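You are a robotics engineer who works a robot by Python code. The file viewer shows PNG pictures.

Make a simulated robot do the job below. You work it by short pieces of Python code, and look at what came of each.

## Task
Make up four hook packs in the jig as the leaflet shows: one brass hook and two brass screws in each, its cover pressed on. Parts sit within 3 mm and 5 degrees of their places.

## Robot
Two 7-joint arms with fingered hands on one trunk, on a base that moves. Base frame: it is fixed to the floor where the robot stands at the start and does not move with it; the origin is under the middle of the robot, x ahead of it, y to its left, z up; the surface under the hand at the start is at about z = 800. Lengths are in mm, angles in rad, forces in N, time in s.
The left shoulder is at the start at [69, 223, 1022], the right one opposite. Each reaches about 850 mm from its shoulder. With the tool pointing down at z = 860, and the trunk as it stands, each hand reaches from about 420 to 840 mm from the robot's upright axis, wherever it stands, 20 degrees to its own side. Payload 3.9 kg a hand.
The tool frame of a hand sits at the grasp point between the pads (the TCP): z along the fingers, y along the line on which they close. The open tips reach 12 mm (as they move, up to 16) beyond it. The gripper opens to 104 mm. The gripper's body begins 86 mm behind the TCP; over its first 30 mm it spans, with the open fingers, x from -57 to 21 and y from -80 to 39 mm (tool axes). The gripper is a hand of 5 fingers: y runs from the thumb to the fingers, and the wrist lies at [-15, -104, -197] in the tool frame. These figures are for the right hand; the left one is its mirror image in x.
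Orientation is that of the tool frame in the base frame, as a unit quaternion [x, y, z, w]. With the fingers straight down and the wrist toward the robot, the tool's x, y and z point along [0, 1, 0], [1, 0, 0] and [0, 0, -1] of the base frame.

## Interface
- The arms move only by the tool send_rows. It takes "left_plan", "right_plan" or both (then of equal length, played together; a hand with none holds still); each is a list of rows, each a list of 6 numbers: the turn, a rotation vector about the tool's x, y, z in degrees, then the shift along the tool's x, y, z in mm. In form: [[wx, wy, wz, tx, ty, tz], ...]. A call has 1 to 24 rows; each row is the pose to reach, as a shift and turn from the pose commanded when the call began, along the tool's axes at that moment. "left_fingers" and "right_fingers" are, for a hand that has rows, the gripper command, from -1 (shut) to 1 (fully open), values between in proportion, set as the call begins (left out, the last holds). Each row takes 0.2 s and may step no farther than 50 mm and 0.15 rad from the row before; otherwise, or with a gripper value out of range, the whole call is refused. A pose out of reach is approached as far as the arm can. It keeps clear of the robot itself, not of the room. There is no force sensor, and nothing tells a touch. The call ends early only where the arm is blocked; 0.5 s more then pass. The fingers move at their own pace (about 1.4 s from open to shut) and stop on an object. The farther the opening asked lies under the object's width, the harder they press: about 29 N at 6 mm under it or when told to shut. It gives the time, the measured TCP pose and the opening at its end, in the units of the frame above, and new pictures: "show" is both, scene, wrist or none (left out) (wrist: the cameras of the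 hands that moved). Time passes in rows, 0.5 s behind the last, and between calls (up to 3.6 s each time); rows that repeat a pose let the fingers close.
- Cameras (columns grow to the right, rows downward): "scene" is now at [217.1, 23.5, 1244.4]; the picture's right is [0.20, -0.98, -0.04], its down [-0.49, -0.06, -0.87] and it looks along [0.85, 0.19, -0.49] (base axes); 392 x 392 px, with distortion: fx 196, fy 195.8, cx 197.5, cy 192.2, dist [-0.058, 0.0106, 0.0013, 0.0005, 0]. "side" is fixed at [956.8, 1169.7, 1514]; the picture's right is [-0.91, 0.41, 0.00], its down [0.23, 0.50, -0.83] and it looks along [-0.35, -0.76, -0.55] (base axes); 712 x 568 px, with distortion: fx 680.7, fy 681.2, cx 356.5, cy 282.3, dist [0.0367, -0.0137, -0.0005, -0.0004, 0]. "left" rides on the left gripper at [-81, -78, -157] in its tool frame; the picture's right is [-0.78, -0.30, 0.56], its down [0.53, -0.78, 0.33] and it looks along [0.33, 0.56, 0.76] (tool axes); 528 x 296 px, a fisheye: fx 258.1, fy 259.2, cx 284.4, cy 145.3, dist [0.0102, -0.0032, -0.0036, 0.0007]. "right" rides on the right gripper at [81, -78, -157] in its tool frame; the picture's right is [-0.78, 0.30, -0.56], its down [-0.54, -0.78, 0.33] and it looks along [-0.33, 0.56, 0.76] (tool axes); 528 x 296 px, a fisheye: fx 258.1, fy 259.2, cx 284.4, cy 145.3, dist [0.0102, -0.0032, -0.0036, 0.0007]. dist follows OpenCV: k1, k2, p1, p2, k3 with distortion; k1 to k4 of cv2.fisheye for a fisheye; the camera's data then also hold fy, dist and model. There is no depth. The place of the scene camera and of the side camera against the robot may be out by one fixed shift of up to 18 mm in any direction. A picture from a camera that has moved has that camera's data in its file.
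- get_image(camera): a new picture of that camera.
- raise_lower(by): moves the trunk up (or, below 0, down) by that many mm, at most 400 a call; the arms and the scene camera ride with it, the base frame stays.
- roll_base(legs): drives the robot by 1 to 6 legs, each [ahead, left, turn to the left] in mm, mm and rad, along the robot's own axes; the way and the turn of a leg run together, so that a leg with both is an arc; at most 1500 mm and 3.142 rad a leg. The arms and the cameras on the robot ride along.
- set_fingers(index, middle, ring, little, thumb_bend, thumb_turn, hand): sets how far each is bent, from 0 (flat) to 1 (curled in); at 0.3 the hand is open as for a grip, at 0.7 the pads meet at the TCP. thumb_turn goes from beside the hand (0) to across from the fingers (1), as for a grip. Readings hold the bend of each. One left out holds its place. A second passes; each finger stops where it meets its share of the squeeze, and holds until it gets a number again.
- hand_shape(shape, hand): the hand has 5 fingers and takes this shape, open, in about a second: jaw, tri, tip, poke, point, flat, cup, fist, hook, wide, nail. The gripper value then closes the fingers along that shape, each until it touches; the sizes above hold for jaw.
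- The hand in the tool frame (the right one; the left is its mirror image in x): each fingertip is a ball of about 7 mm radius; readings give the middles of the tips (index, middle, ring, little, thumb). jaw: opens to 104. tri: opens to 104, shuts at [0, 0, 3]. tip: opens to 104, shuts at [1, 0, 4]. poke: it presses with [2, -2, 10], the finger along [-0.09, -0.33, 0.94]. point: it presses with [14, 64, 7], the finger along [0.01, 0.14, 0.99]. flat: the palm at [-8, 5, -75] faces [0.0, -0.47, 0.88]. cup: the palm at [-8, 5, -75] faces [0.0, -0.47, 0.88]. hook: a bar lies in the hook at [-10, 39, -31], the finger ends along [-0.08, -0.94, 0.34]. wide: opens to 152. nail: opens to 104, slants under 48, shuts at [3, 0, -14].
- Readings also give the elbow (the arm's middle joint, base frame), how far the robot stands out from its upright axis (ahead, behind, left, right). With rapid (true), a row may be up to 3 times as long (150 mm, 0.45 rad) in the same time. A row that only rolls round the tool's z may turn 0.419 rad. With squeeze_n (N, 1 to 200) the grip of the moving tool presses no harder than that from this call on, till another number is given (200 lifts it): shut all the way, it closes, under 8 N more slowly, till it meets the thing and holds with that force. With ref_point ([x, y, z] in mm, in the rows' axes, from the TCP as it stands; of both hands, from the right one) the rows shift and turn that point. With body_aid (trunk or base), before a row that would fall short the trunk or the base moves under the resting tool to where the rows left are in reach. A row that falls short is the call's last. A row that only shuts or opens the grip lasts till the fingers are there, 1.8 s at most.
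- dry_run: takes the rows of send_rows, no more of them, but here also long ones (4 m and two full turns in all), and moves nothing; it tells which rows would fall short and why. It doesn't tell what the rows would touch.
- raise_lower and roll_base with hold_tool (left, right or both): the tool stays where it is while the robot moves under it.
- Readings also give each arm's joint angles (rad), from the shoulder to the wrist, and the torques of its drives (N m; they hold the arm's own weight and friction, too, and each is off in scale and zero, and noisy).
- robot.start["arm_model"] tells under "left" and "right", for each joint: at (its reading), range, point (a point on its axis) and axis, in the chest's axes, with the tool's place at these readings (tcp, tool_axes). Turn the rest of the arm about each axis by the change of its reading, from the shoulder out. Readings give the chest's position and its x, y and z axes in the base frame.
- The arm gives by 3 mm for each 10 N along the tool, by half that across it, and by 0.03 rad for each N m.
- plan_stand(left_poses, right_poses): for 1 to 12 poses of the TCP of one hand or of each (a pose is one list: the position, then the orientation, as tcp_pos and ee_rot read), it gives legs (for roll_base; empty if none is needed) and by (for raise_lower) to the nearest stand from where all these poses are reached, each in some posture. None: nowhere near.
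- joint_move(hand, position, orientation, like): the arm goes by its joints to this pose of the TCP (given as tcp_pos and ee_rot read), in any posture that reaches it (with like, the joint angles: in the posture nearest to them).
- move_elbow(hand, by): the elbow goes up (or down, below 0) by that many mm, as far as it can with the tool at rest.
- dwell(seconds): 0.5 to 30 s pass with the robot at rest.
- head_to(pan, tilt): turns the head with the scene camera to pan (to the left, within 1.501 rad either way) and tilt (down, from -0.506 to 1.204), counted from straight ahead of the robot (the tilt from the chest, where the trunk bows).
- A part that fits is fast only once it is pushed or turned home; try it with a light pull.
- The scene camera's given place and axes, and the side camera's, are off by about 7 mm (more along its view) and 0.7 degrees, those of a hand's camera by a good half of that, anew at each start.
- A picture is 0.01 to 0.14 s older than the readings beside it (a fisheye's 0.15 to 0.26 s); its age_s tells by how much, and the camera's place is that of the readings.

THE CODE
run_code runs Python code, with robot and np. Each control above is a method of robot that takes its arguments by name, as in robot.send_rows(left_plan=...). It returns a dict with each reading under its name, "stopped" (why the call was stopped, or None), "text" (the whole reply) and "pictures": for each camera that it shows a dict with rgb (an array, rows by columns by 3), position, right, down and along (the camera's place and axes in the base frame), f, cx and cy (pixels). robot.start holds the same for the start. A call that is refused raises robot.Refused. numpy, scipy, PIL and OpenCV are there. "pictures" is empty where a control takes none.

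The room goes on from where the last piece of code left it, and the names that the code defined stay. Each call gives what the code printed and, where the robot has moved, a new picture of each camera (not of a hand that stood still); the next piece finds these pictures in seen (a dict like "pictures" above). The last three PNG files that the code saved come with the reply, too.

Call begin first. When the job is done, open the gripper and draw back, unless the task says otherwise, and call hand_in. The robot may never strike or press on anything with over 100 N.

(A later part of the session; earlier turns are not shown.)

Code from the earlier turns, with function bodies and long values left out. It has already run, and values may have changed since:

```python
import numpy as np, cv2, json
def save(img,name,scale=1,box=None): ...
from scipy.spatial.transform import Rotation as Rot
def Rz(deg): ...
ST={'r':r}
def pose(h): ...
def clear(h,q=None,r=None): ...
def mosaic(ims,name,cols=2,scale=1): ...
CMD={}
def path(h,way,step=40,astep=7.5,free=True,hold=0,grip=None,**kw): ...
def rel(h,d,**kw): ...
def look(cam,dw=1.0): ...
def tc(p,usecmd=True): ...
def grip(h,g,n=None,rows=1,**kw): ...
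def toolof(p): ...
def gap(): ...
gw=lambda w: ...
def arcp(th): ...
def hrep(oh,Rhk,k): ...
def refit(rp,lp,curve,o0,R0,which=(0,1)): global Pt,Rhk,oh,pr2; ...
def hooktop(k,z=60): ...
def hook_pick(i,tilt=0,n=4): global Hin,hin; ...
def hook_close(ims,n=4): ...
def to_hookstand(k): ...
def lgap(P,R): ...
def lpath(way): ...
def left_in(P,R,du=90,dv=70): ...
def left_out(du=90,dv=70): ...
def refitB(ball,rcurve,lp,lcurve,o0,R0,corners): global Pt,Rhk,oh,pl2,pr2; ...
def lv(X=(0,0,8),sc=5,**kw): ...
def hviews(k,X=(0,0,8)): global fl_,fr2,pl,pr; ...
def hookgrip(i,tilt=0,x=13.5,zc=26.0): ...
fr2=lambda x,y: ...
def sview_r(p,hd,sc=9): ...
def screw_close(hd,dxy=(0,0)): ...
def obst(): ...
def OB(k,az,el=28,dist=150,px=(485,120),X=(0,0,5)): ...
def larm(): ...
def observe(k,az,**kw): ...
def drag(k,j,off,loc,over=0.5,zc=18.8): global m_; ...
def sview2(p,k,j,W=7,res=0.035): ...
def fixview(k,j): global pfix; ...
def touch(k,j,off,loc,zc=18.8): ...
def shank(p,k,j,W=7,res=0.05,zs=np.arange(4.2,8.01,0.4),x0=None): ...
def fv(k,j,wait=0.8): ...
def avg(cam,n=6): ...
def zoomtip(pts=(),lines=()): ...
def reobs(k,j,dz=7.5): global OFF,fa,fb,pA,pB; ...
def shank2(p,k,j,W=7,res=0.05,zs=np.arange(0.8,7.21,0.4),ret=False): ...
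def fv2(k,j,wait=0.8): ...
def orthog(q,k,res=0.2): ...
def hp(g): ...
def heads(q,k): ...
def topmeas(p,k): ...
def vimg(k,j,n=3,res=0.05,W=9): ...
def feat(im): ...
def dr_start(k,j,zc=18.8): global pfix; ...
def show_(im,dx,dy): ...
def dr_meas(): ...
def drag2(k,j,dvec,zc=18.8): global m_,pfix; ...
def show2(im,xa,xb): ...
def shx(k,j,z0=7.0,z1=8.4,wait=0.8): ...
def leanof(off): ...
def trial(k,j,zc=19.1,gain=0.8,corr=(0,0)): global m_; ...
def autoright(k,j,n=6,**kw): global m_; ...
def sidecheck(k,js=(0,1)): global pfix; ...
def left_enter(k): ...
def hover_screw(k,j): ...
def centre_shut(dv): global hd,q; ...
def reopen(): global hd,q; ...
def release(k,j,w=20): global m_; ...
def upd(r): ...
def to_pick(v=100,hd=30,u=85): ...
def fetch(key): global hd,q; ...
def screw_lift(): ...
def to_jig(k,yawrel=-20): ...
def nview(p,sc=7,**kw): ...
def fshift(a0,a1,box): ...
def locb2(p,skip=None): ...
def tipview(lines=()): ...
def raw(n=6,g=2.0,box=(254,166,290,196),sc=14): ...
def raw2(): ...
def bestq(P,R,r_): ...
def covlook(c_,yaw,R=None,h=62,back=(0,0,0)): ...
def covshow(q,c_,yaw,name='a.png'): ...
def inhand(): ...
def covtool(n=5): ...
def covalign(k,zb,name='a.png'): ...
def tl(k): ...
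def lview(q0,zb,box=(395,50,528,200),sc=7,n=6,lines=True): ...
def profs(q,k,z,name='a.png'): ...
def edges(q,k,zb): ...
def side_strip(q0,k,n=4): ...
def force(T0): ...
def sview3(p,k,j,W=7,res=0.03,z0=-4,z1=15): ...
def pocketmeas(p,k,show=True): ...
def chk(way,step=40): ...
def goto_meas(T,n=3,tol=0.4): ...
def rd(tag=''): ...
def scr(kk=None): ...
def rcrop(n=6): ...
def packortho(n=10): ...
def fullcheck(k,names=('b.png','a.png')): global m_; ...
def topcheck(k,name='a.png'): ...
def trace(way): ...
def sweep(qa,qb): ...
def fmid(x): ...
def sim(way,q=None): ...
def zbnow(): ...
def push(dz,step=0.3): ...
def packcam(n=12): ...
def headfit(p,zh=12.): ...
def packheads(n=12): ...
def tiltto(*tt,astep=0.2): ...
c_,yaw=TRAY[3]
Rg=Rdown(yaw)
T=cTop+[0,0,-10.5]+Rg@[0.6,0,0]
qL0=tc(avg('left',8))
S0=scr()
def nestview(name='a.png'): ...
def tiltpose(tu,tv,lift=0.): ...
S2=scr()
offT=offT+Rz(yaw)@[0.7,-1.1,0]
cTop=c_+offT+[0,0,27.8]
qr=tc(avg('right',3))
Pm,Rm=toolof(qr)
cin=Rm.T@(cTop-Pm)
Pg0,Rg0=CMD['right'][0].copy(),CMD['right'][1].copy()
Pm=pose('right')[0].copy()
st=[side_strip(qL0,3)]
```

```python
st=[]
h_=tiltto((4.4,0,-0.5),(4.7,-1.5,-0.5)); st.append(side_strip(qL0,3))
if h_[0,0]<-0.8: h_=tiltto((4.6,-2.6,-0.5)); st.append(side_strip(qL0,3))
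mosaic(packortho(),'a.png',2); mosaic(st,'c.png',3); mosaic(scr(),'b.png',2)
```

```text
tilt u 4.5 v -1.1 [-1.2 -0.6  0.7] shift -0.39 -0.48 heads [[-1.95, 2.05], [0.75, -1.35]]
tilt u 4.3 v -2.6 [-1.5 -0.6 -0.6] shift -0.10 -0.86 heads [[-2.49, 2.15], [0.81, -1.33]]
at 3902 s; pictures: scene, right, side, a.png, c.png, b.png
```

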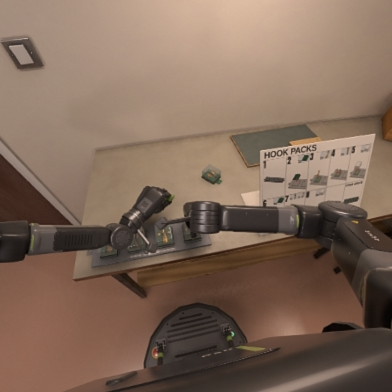

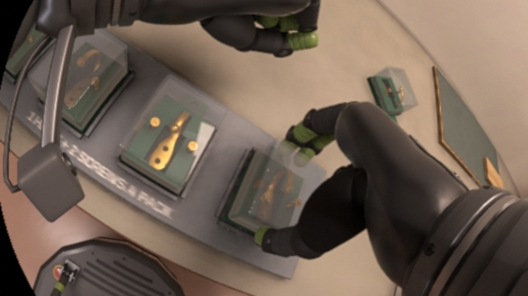

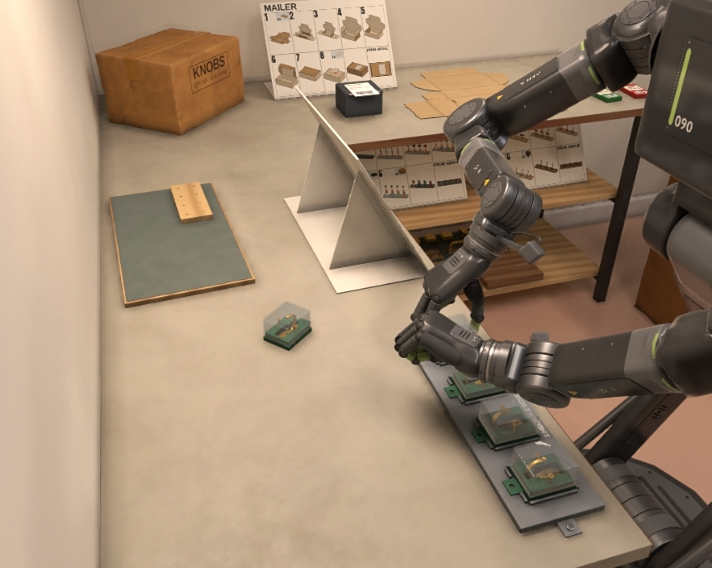

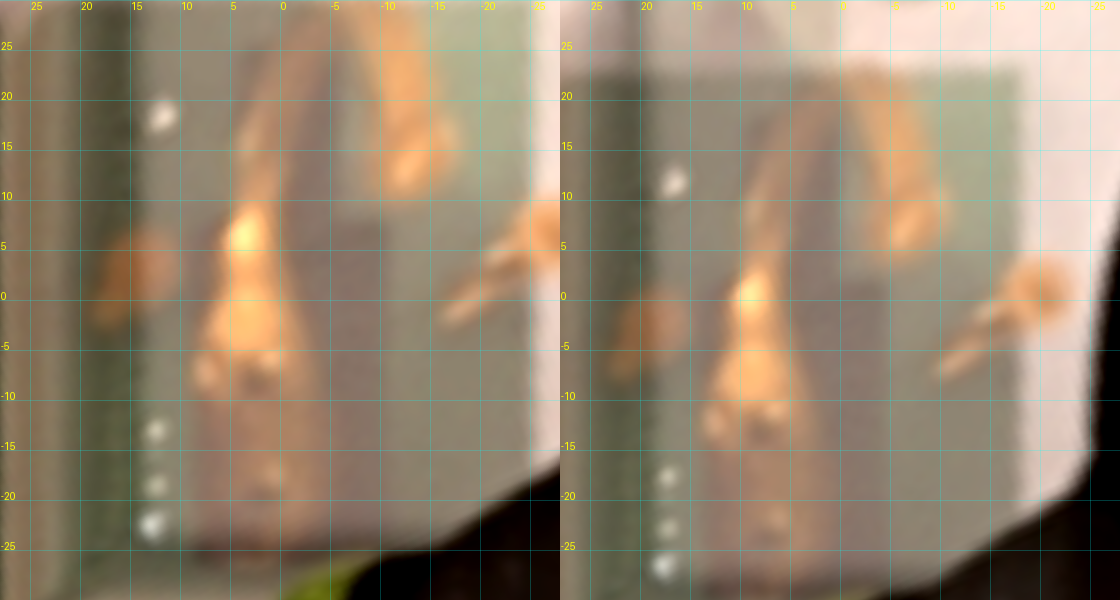

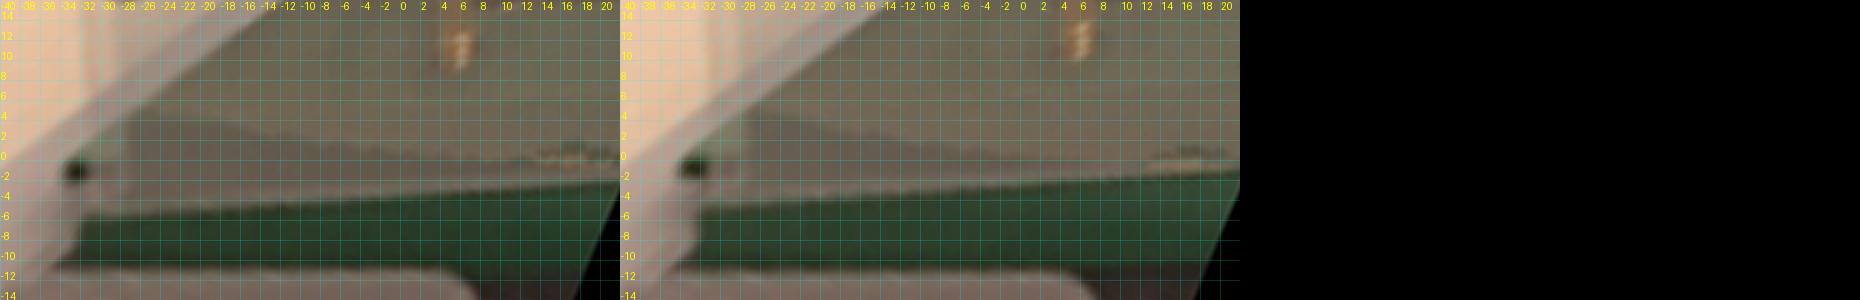

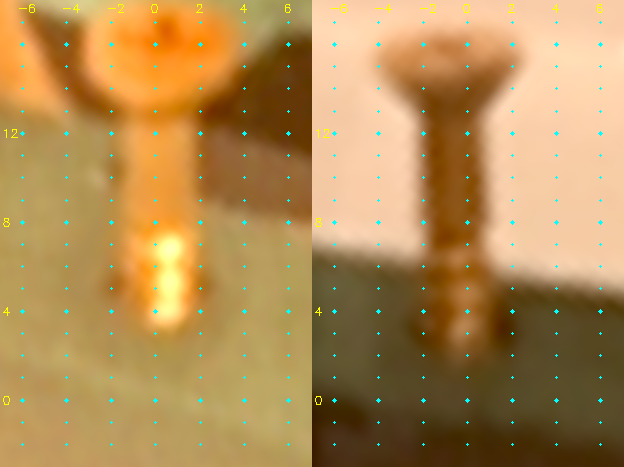

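```python
st=[]
for tt in ((4.9,-3.6,-0.5),(5.3,-4.3,-0.5),(5.8,-5.0,-0.5)):
    h_=tiltto(tt); st.append(side_strip(qL0,3))
    if h_[0,0]>-0.8 or h_[0,1]<0.8: break
mosaic(packortho(),'a.png',2); mosaic(st,'c.png',3)
q=dict(qL0); q['rgb']=avg('left',8)['rgb']; mosaic([sview3(q,3,j_,res=0.045,z0=0,z1=23) for j_ in (0,1)],'b.png',2)
```

```text
tilt u 4.6 v -3.8 [-1.3  0.1  0.3] shift -0.07 -0.81 heads [[-2.47, 2.1], [0.59, -1.21]]
tilt u 4.8 v -4.3 [0.2 0.4 0.3] shift -0.38 0.12 heads [[-2.31, 2.19], [0.5, -1.44]]
tilt u 5.9 v -5.1 [-1.   0.6  0.3] shift -0.39 -0.43 heads [[-2.4, 2.22], [0.93, -1.42]]
at 3908 s; pictures: scene, side, a.png, c.png, b.png
```

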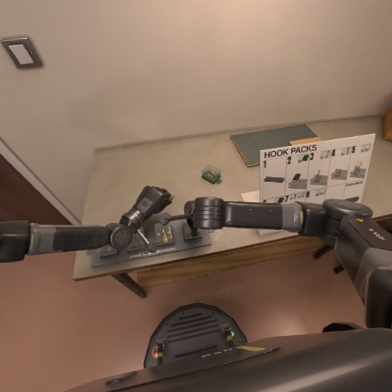

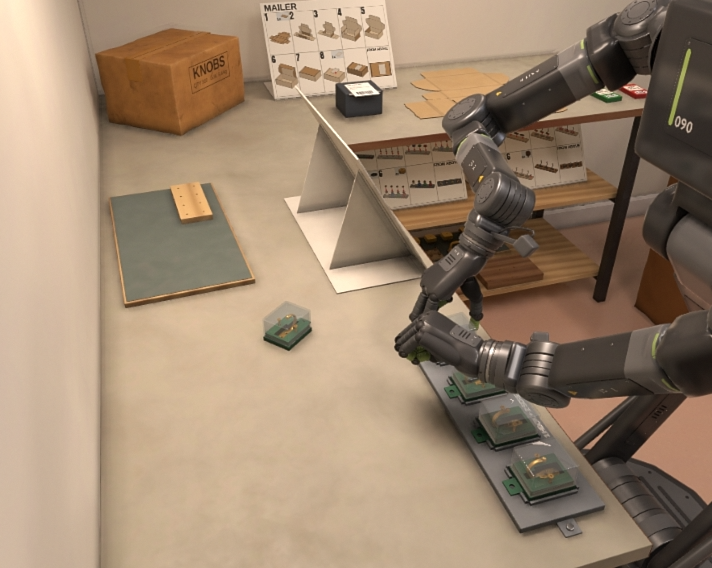

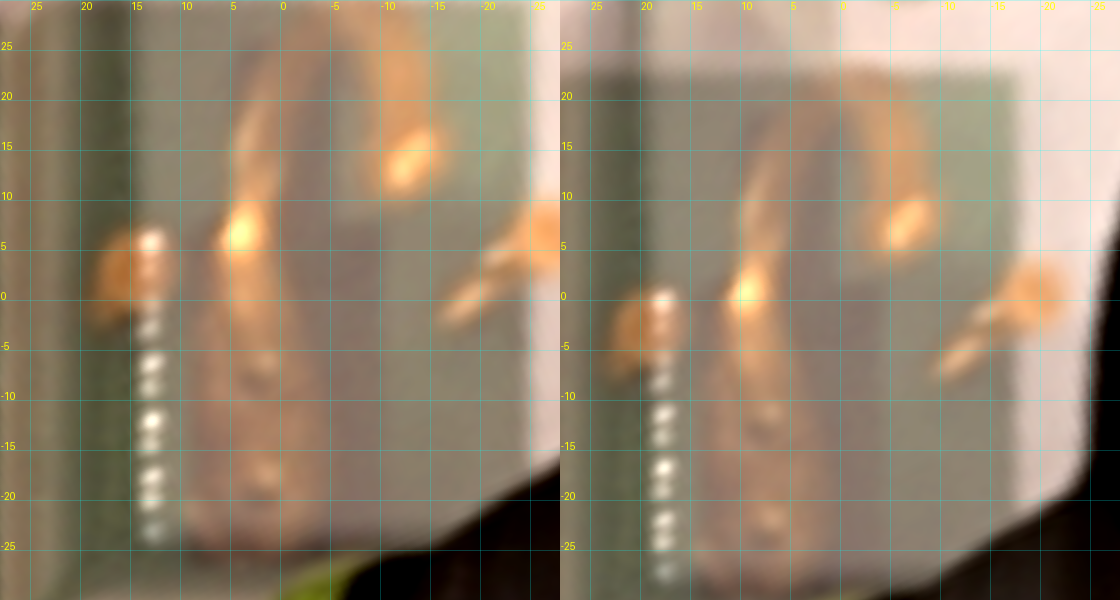

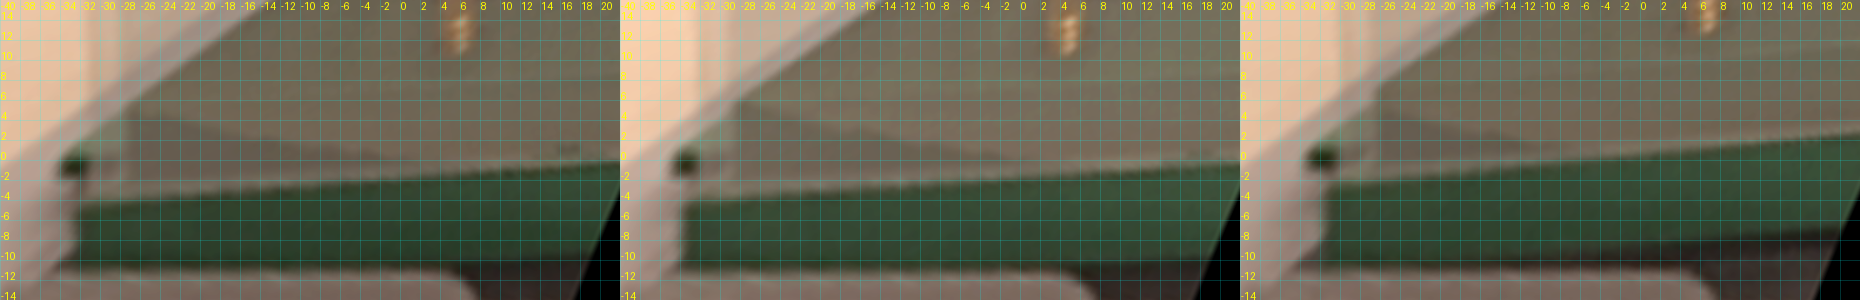

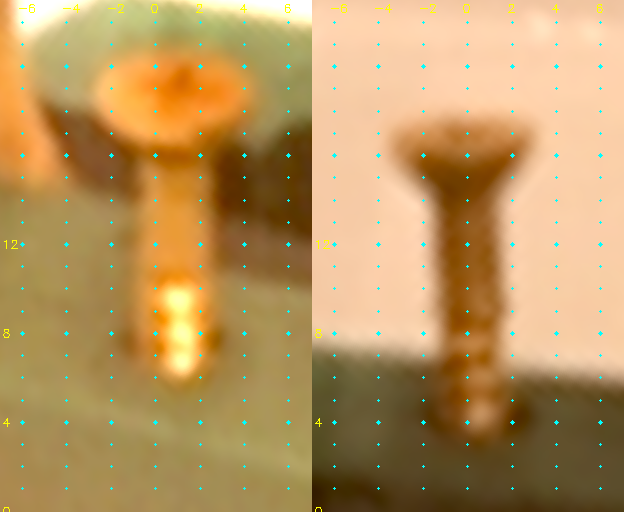

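```python
st=[]
for tt in ((6.5,-5.8,-0.6),(7.2,-6.6,-0.7),(7.9,-7.3,-0.8)):
    h_=tiltto(tt); st.append(side_strip(qL0,3))
    if h_[0,0]>-0.8 or h_[0,1]<0.8: break
mosaic(packortho(),'a.png',2); nestview('c.png')
q=dict(qL0); q['rgb']=avg('left',8)['rgb']; mosaic([sview3(q,3,j_,res=0.045,z0=0,z1=27) for j_ in (0,1)],'b.png',2)
```

```text
tilt u 6.2 v -6.0 [-0.8  0.2  0.6] shift -0.44 -0.16 heads [[-2.02, 2.03], [0.81, -1.27]]
tilt u 7.2 v -6.5 [-0.9 -0.3 -0. ] shift -0.06 -0.18 heads [[-2.51, 2.0], [0.5, -1.4]]
tilt u 7.6 v -7.2 [-0.3  1.1  0.8] shift -0.58 -0.04 heads [[-1.88, 1.0], [0.84, -1.25]]
at 3914 s; pictures: scene, side, a.png, c.png, b.png
```

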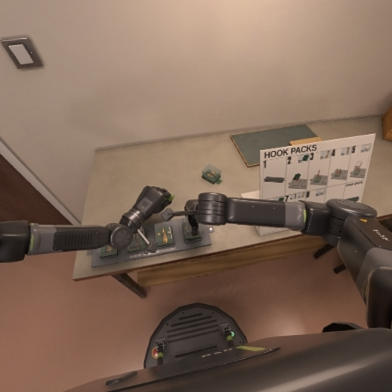

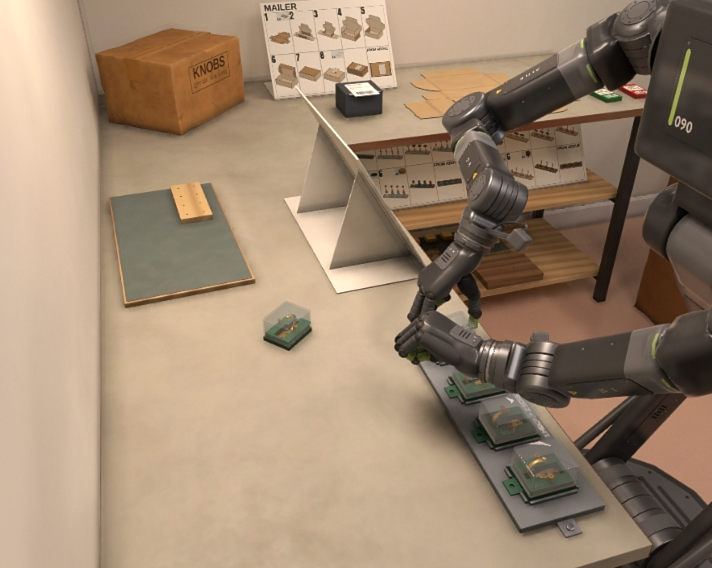

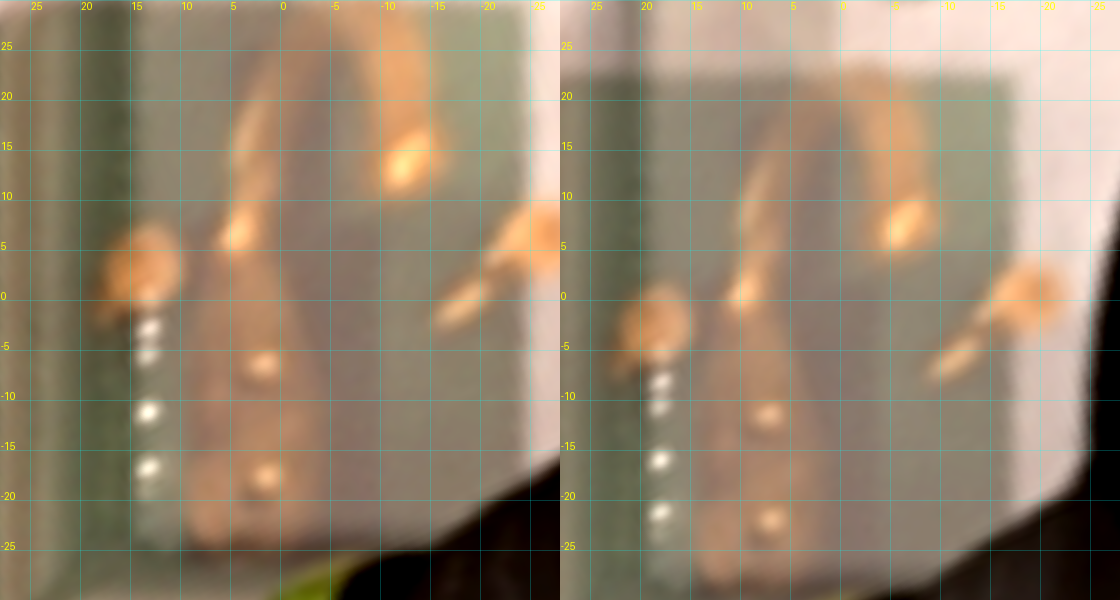

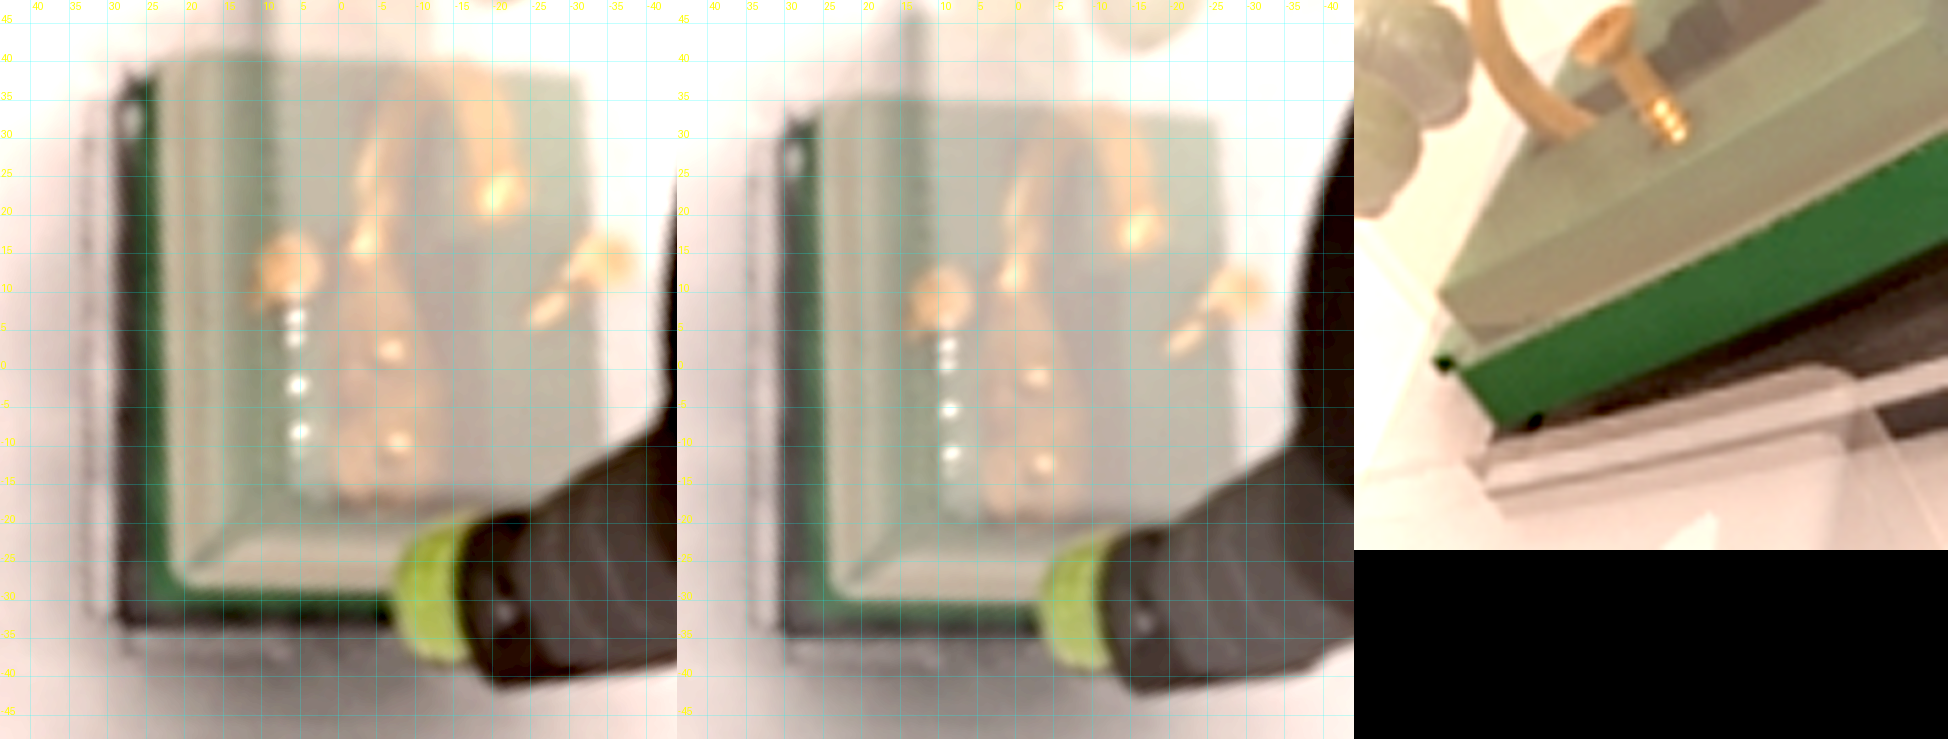

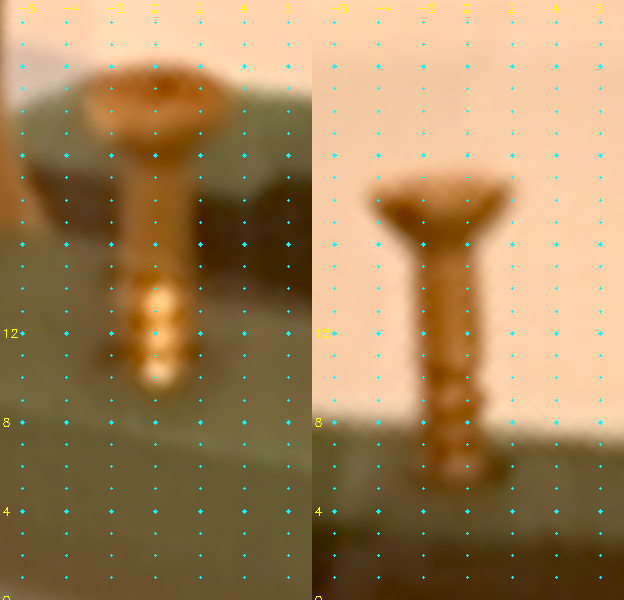

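```python
def scr2():
    q=dict(qL0); q['rgb']=avg('left',8)['rgb']; return [sview3(q,3,j_,res=0.05,z0=0,z1=29) for j_ in (0,1)]
upd(robot.dwell(seconds=3.0)); h_=packheads(); Sx=[scr2()[0]]; PO=[packortho()[1]]
for tt in ((8.8,-7.6,-0.9),(9.7,-7.9,-1.0)):
    if h_[0,0]>-0.6: break
    h_=tiltto(tt); Sx.append(scr2()[0]); PO.append(packortho()[1])
mosaic(PO,'a.png',3); mosaic(Sx,'b.png',3)
```

```text
shift 0.41 0.20 heads [[-2.67, 1.1], [-0.28, -1.47]]
tilt u 8.5 v -7.5 [-1.5  0.3  0.8] shift -0.77 -0.80 heads [[-2.18, 1.57], [1.29, -1.28]]
tilt u 9.4 v -7.7 [-1.3  1.3  1.8] shift -0.56 -0.92 heads [[-2.29, 1.7], [1.22, -1.05]]
at 3921 s; pictures: scene, side, a.png, b.png
```

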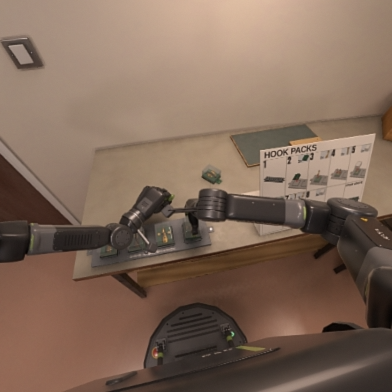

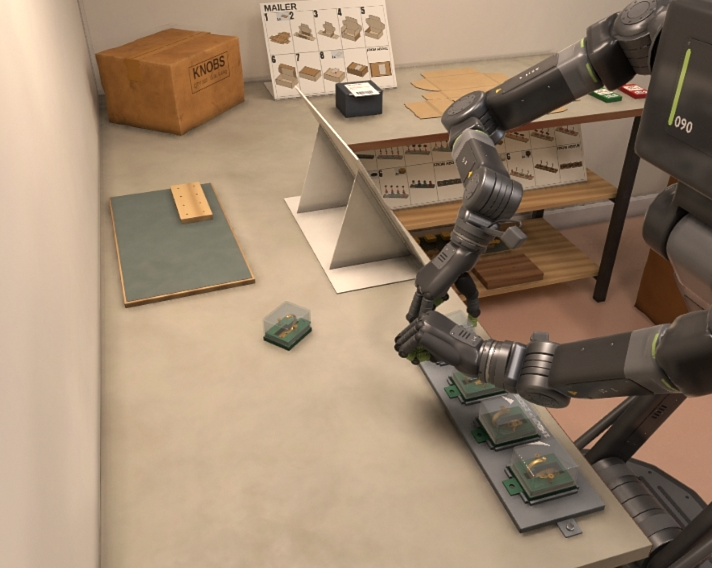

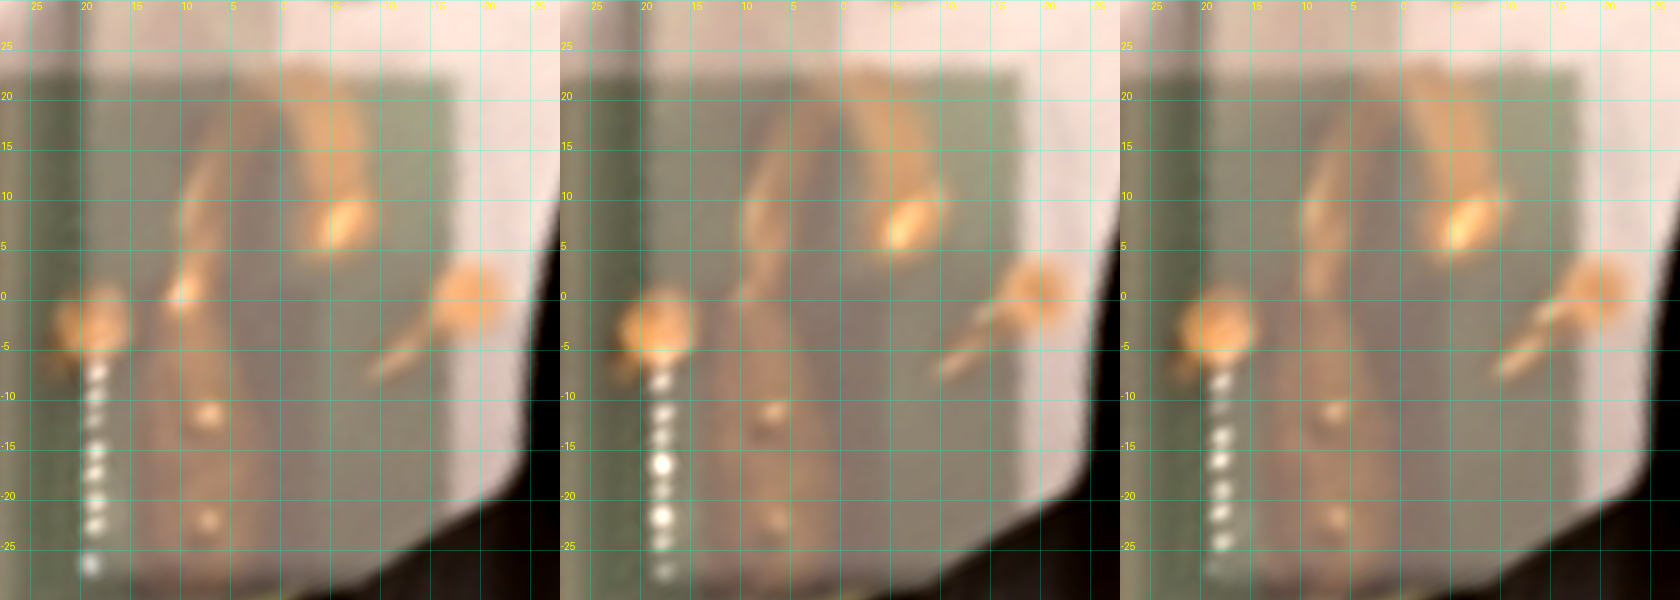

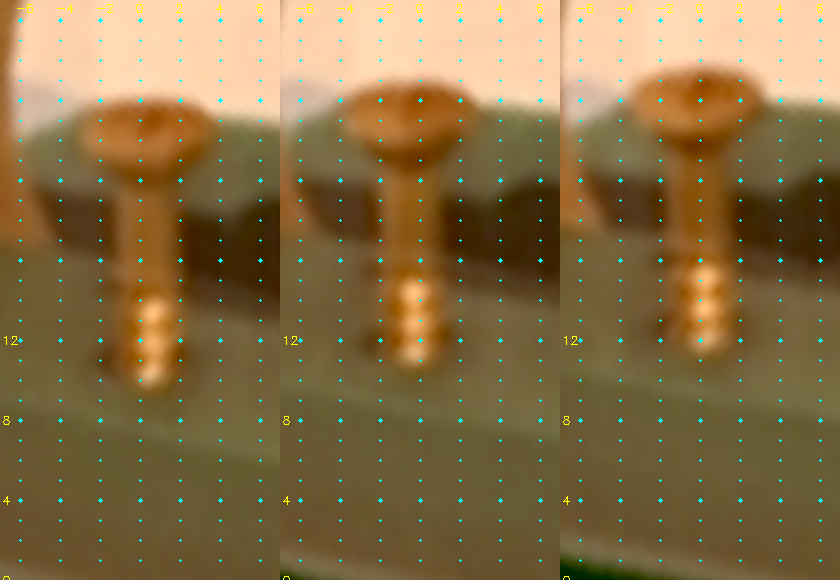

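```python
Sx=[]; PO=[]
for tt in ((10.6,-8.3,-1.1),(11.5,-8.8,-1.2),(12.4,-9.3,-1.3)):
    h_=tiltto(tt,astep=0.6); Sx.append(scr2()[0]); PO.append(packortho()[1]); print(clear('right'),gap())
    if h_[0,0]>-0.6: break
mosaic(PO,'a.png',3); mosaic(Sx,'b.png',3); nestview('c.png')
```

```text
tilt u 10.1 v -8.3 [-0.5  0.6  0.5] shift -0.05 -0.24 heads [[-2.6, 1.2], [0.53, -1.69]]
[230. 183. 197.] 46.992075434338815
tilt u 11.4 v -8.6 [-0.8 -0.   3.1] shift 0.31 -0.12 heads [[-2.64, 1.11], [0.07, -1.38]]
[230. 181. 195.] 46.994646744126825
tilt u 12.0 v -9.4 [-0.6  0.5  2.8] shift 0.65 -0.45 heads [[-2.77, 1.38], [-0.13, -1.63]]
[230. 179. 194.] 47.02366361005893
at 3926 s; pictures: scene, side, a.png, b.png, c.png
```

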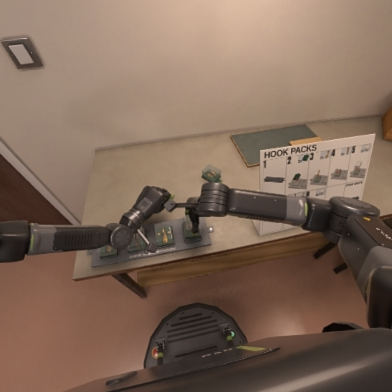

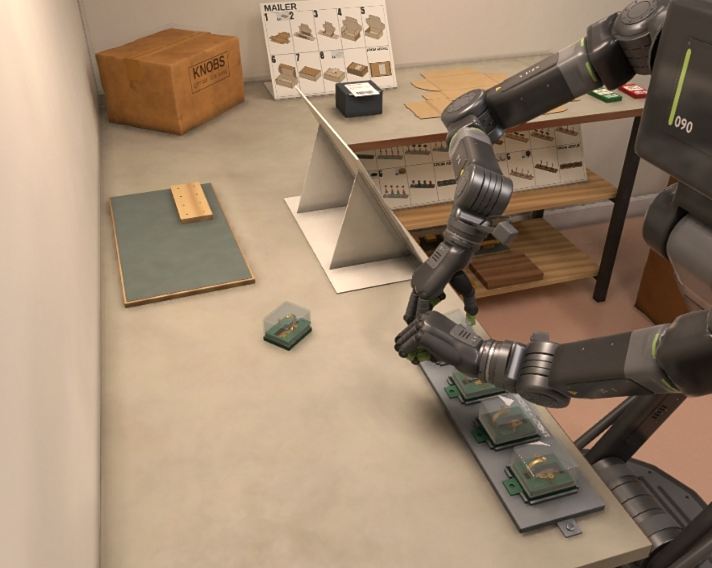

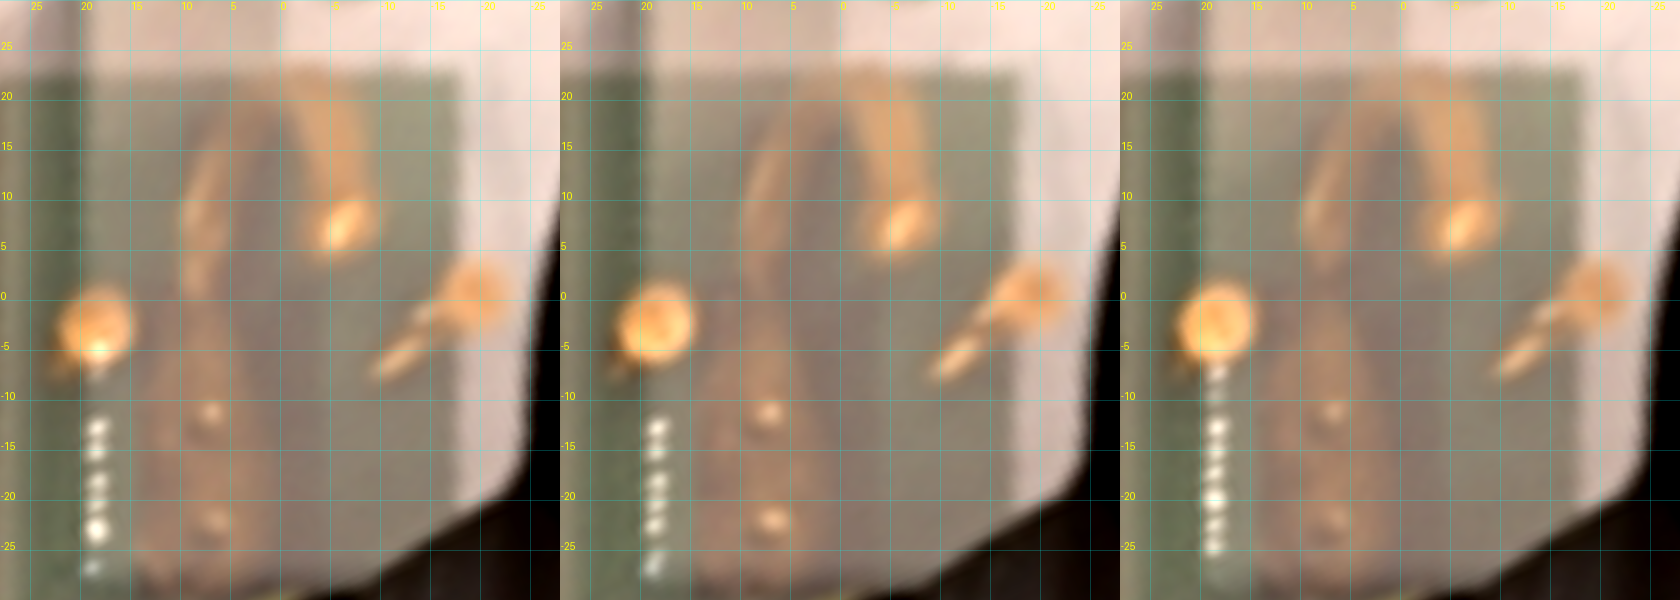

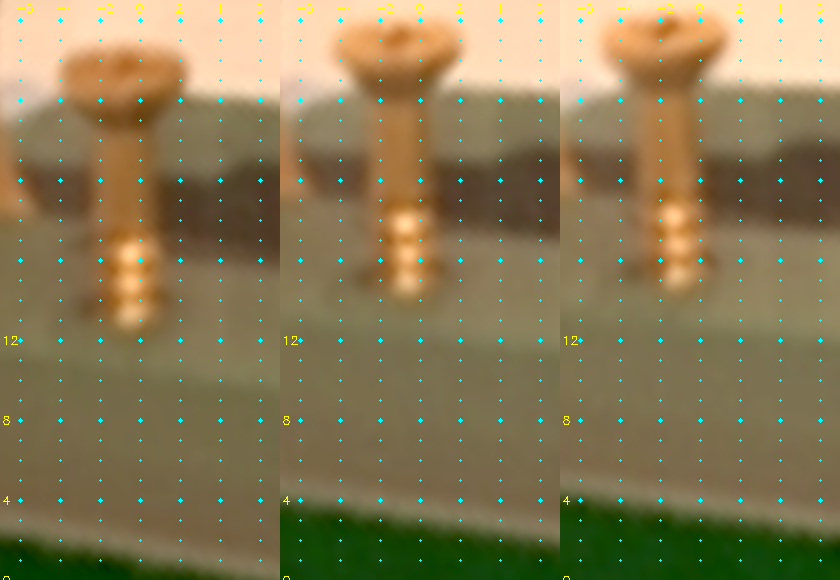

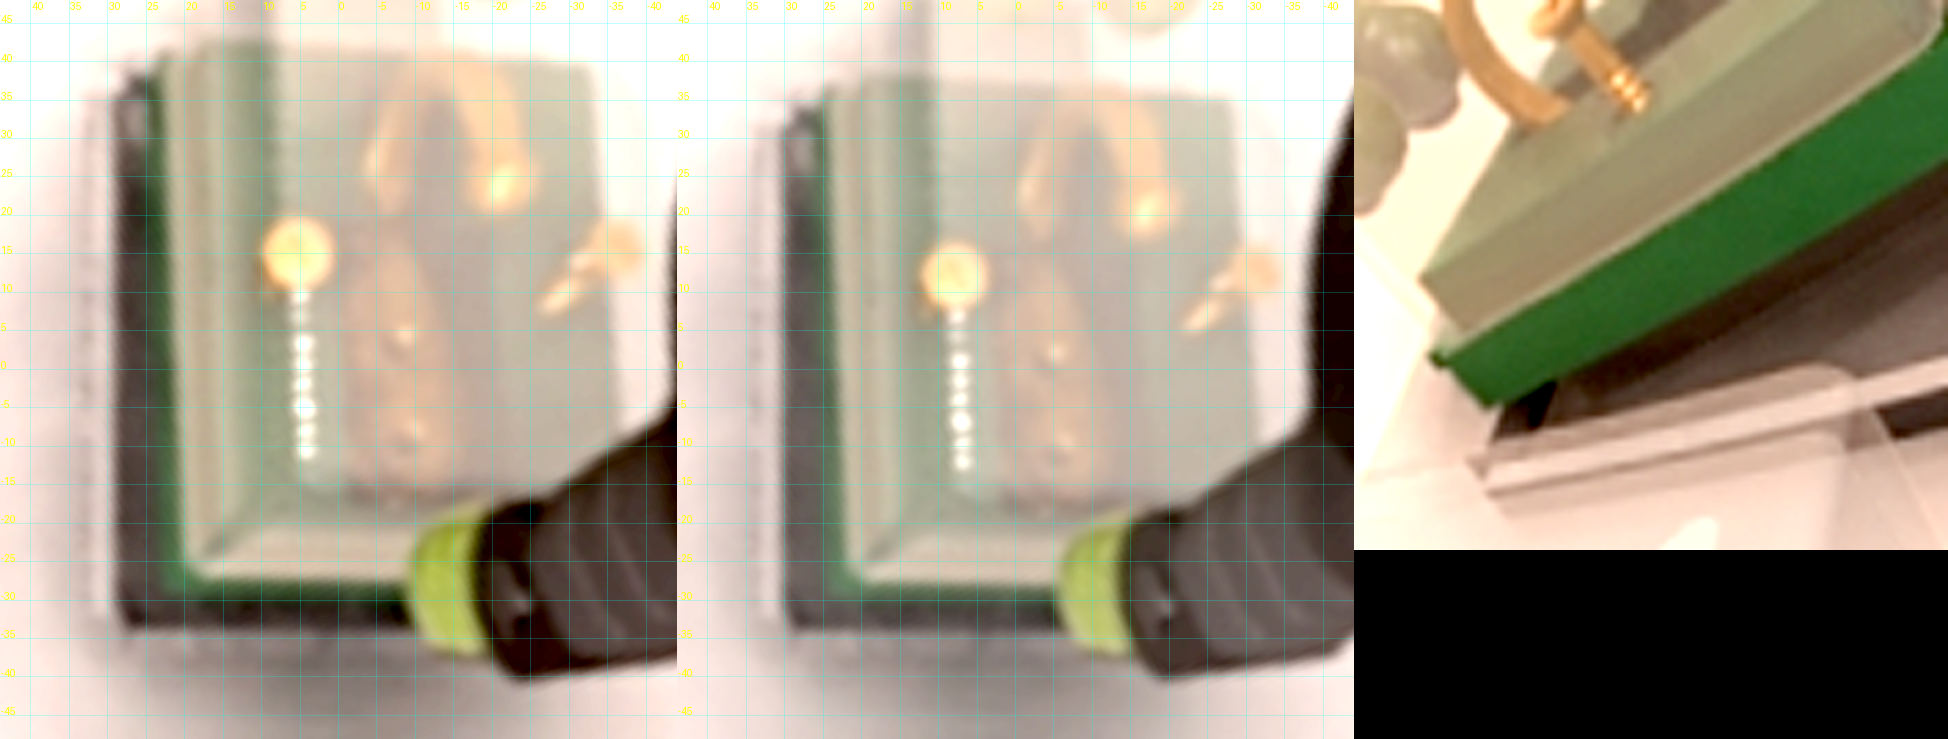

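```python
st=[]
for tt in ((8.0,-6.5,-0.6),(4.0,-3.0,-0.5)):
    h_=tiltto(tt,astep=0.4); st.append(side_strip(qL0,3))
mosaic(st,'a.png',2); mosaic(scr(),'b.png',2); nestview('c.png')
```

```text
tilt u 8.0 v -6.5 [-0.1  1.2  0.1] shift -0.47 -0.60 heads [[-1.73, 1.57], [0.94, -1.44]]
tilt u 4.1 v -3.2 [-1.  -0.1  0.6] shift -0.21 -0.59 heads [[-1.56, 1.54], [0.64, -1.24]]
at 3935 s; pictures: scene, right, side, a.png, b.png, c.png
```

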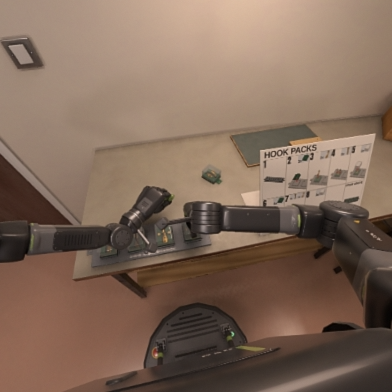

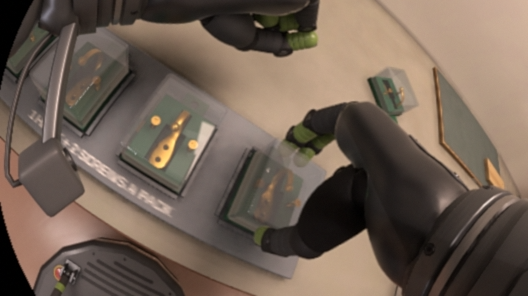

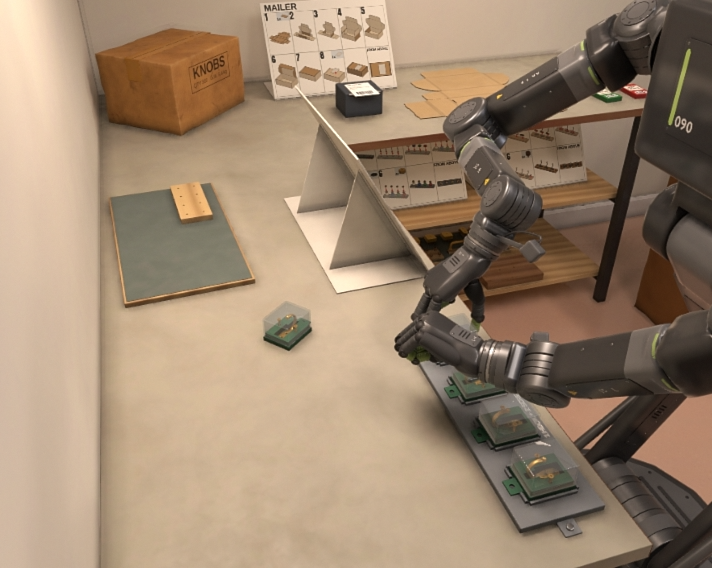

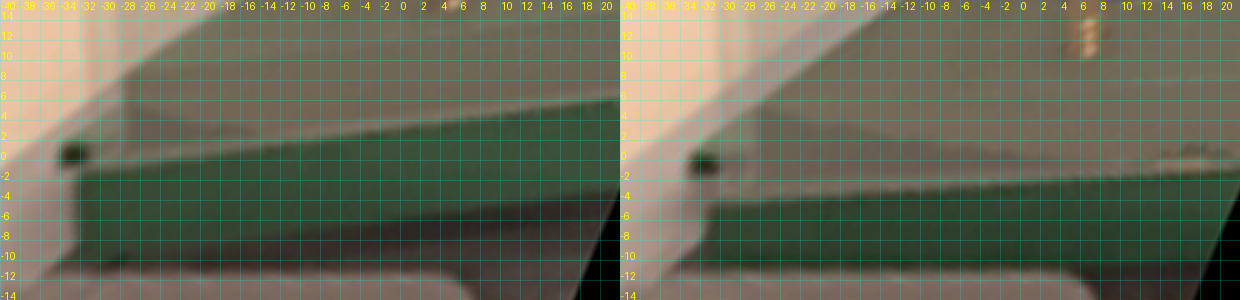

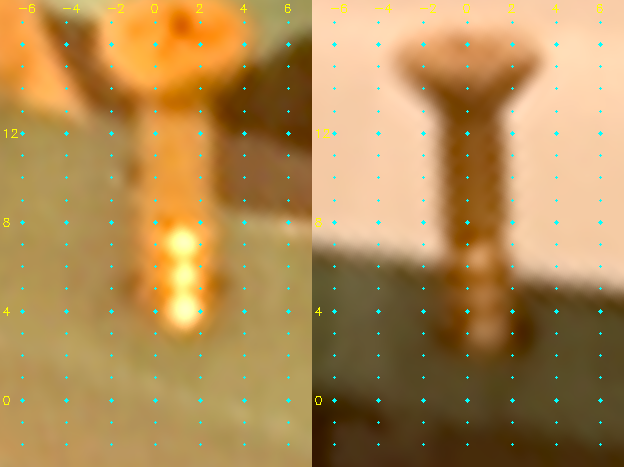

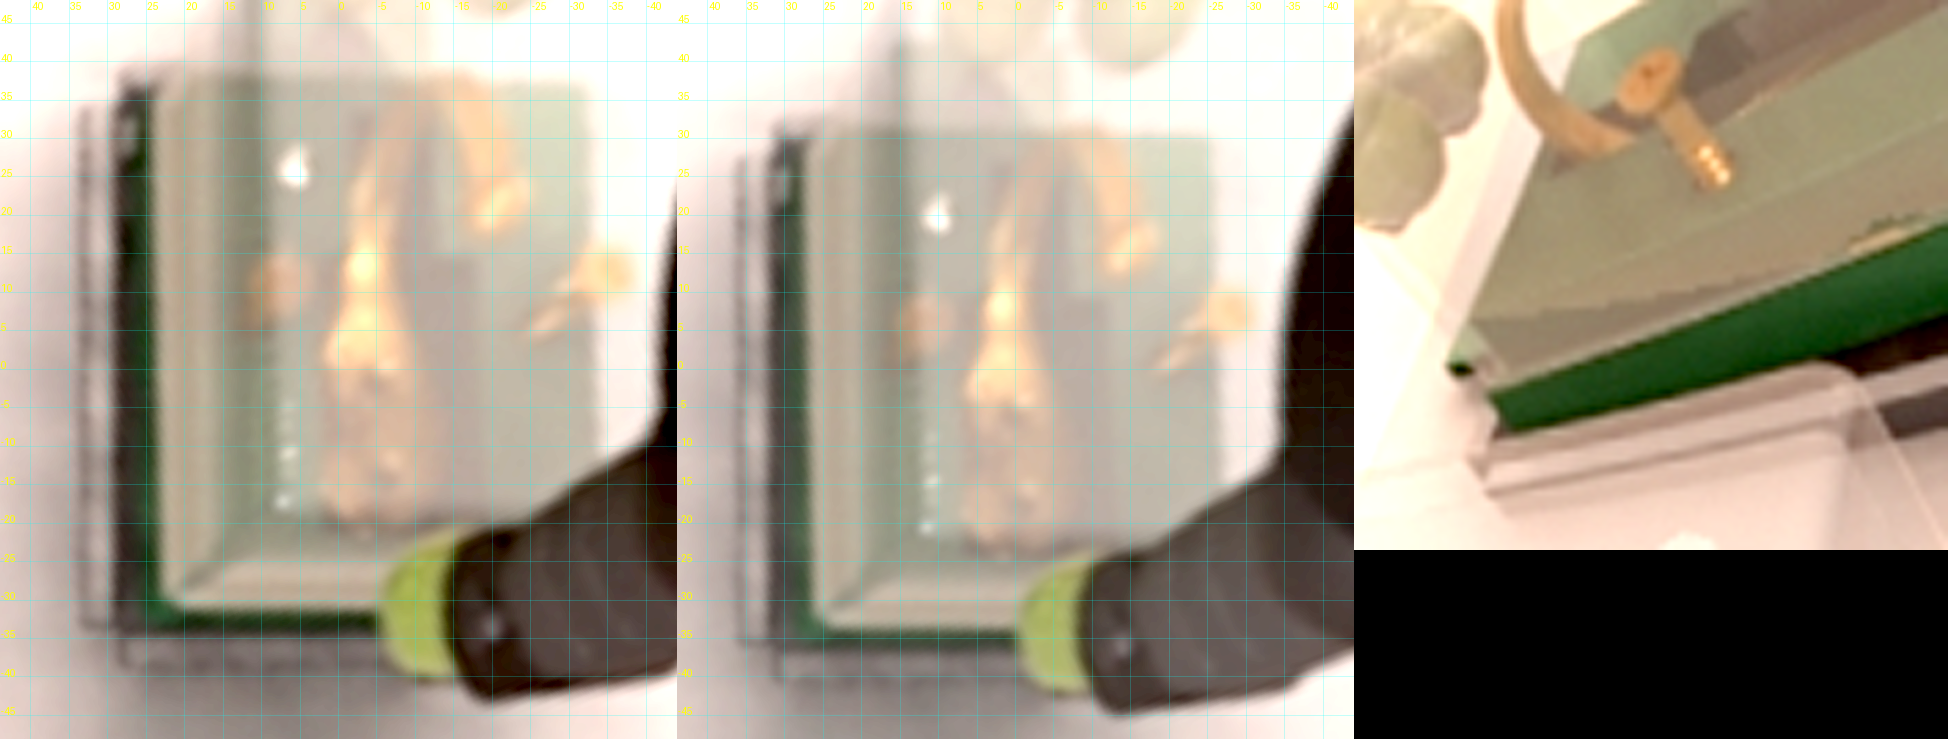

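```python
import inspect, time
print(CMD['right'][0], pose('right')[0], ST['r']['right_gripper_width'])
h_=packheads()
po=packortho()
mosaic(po,'a.png',2)
mosaic(scr(),'b.png',2)
q=avg('right',6)
save(cv2.resize(q['rgb'].astype(np.uint8),None,fx=2.5,fy=2.5,interpolation=cv2.INTER_CUBIC),'c.png')
```

```text
[456.65 427.27 846.62] [455.6 427.2 847.2] 59.5
shift -0.30 -0.34 heads [[-1.45, 1.33], [0.66, -1.49]]
at 3935 s; pictures: a.png, b.png, c.png
```

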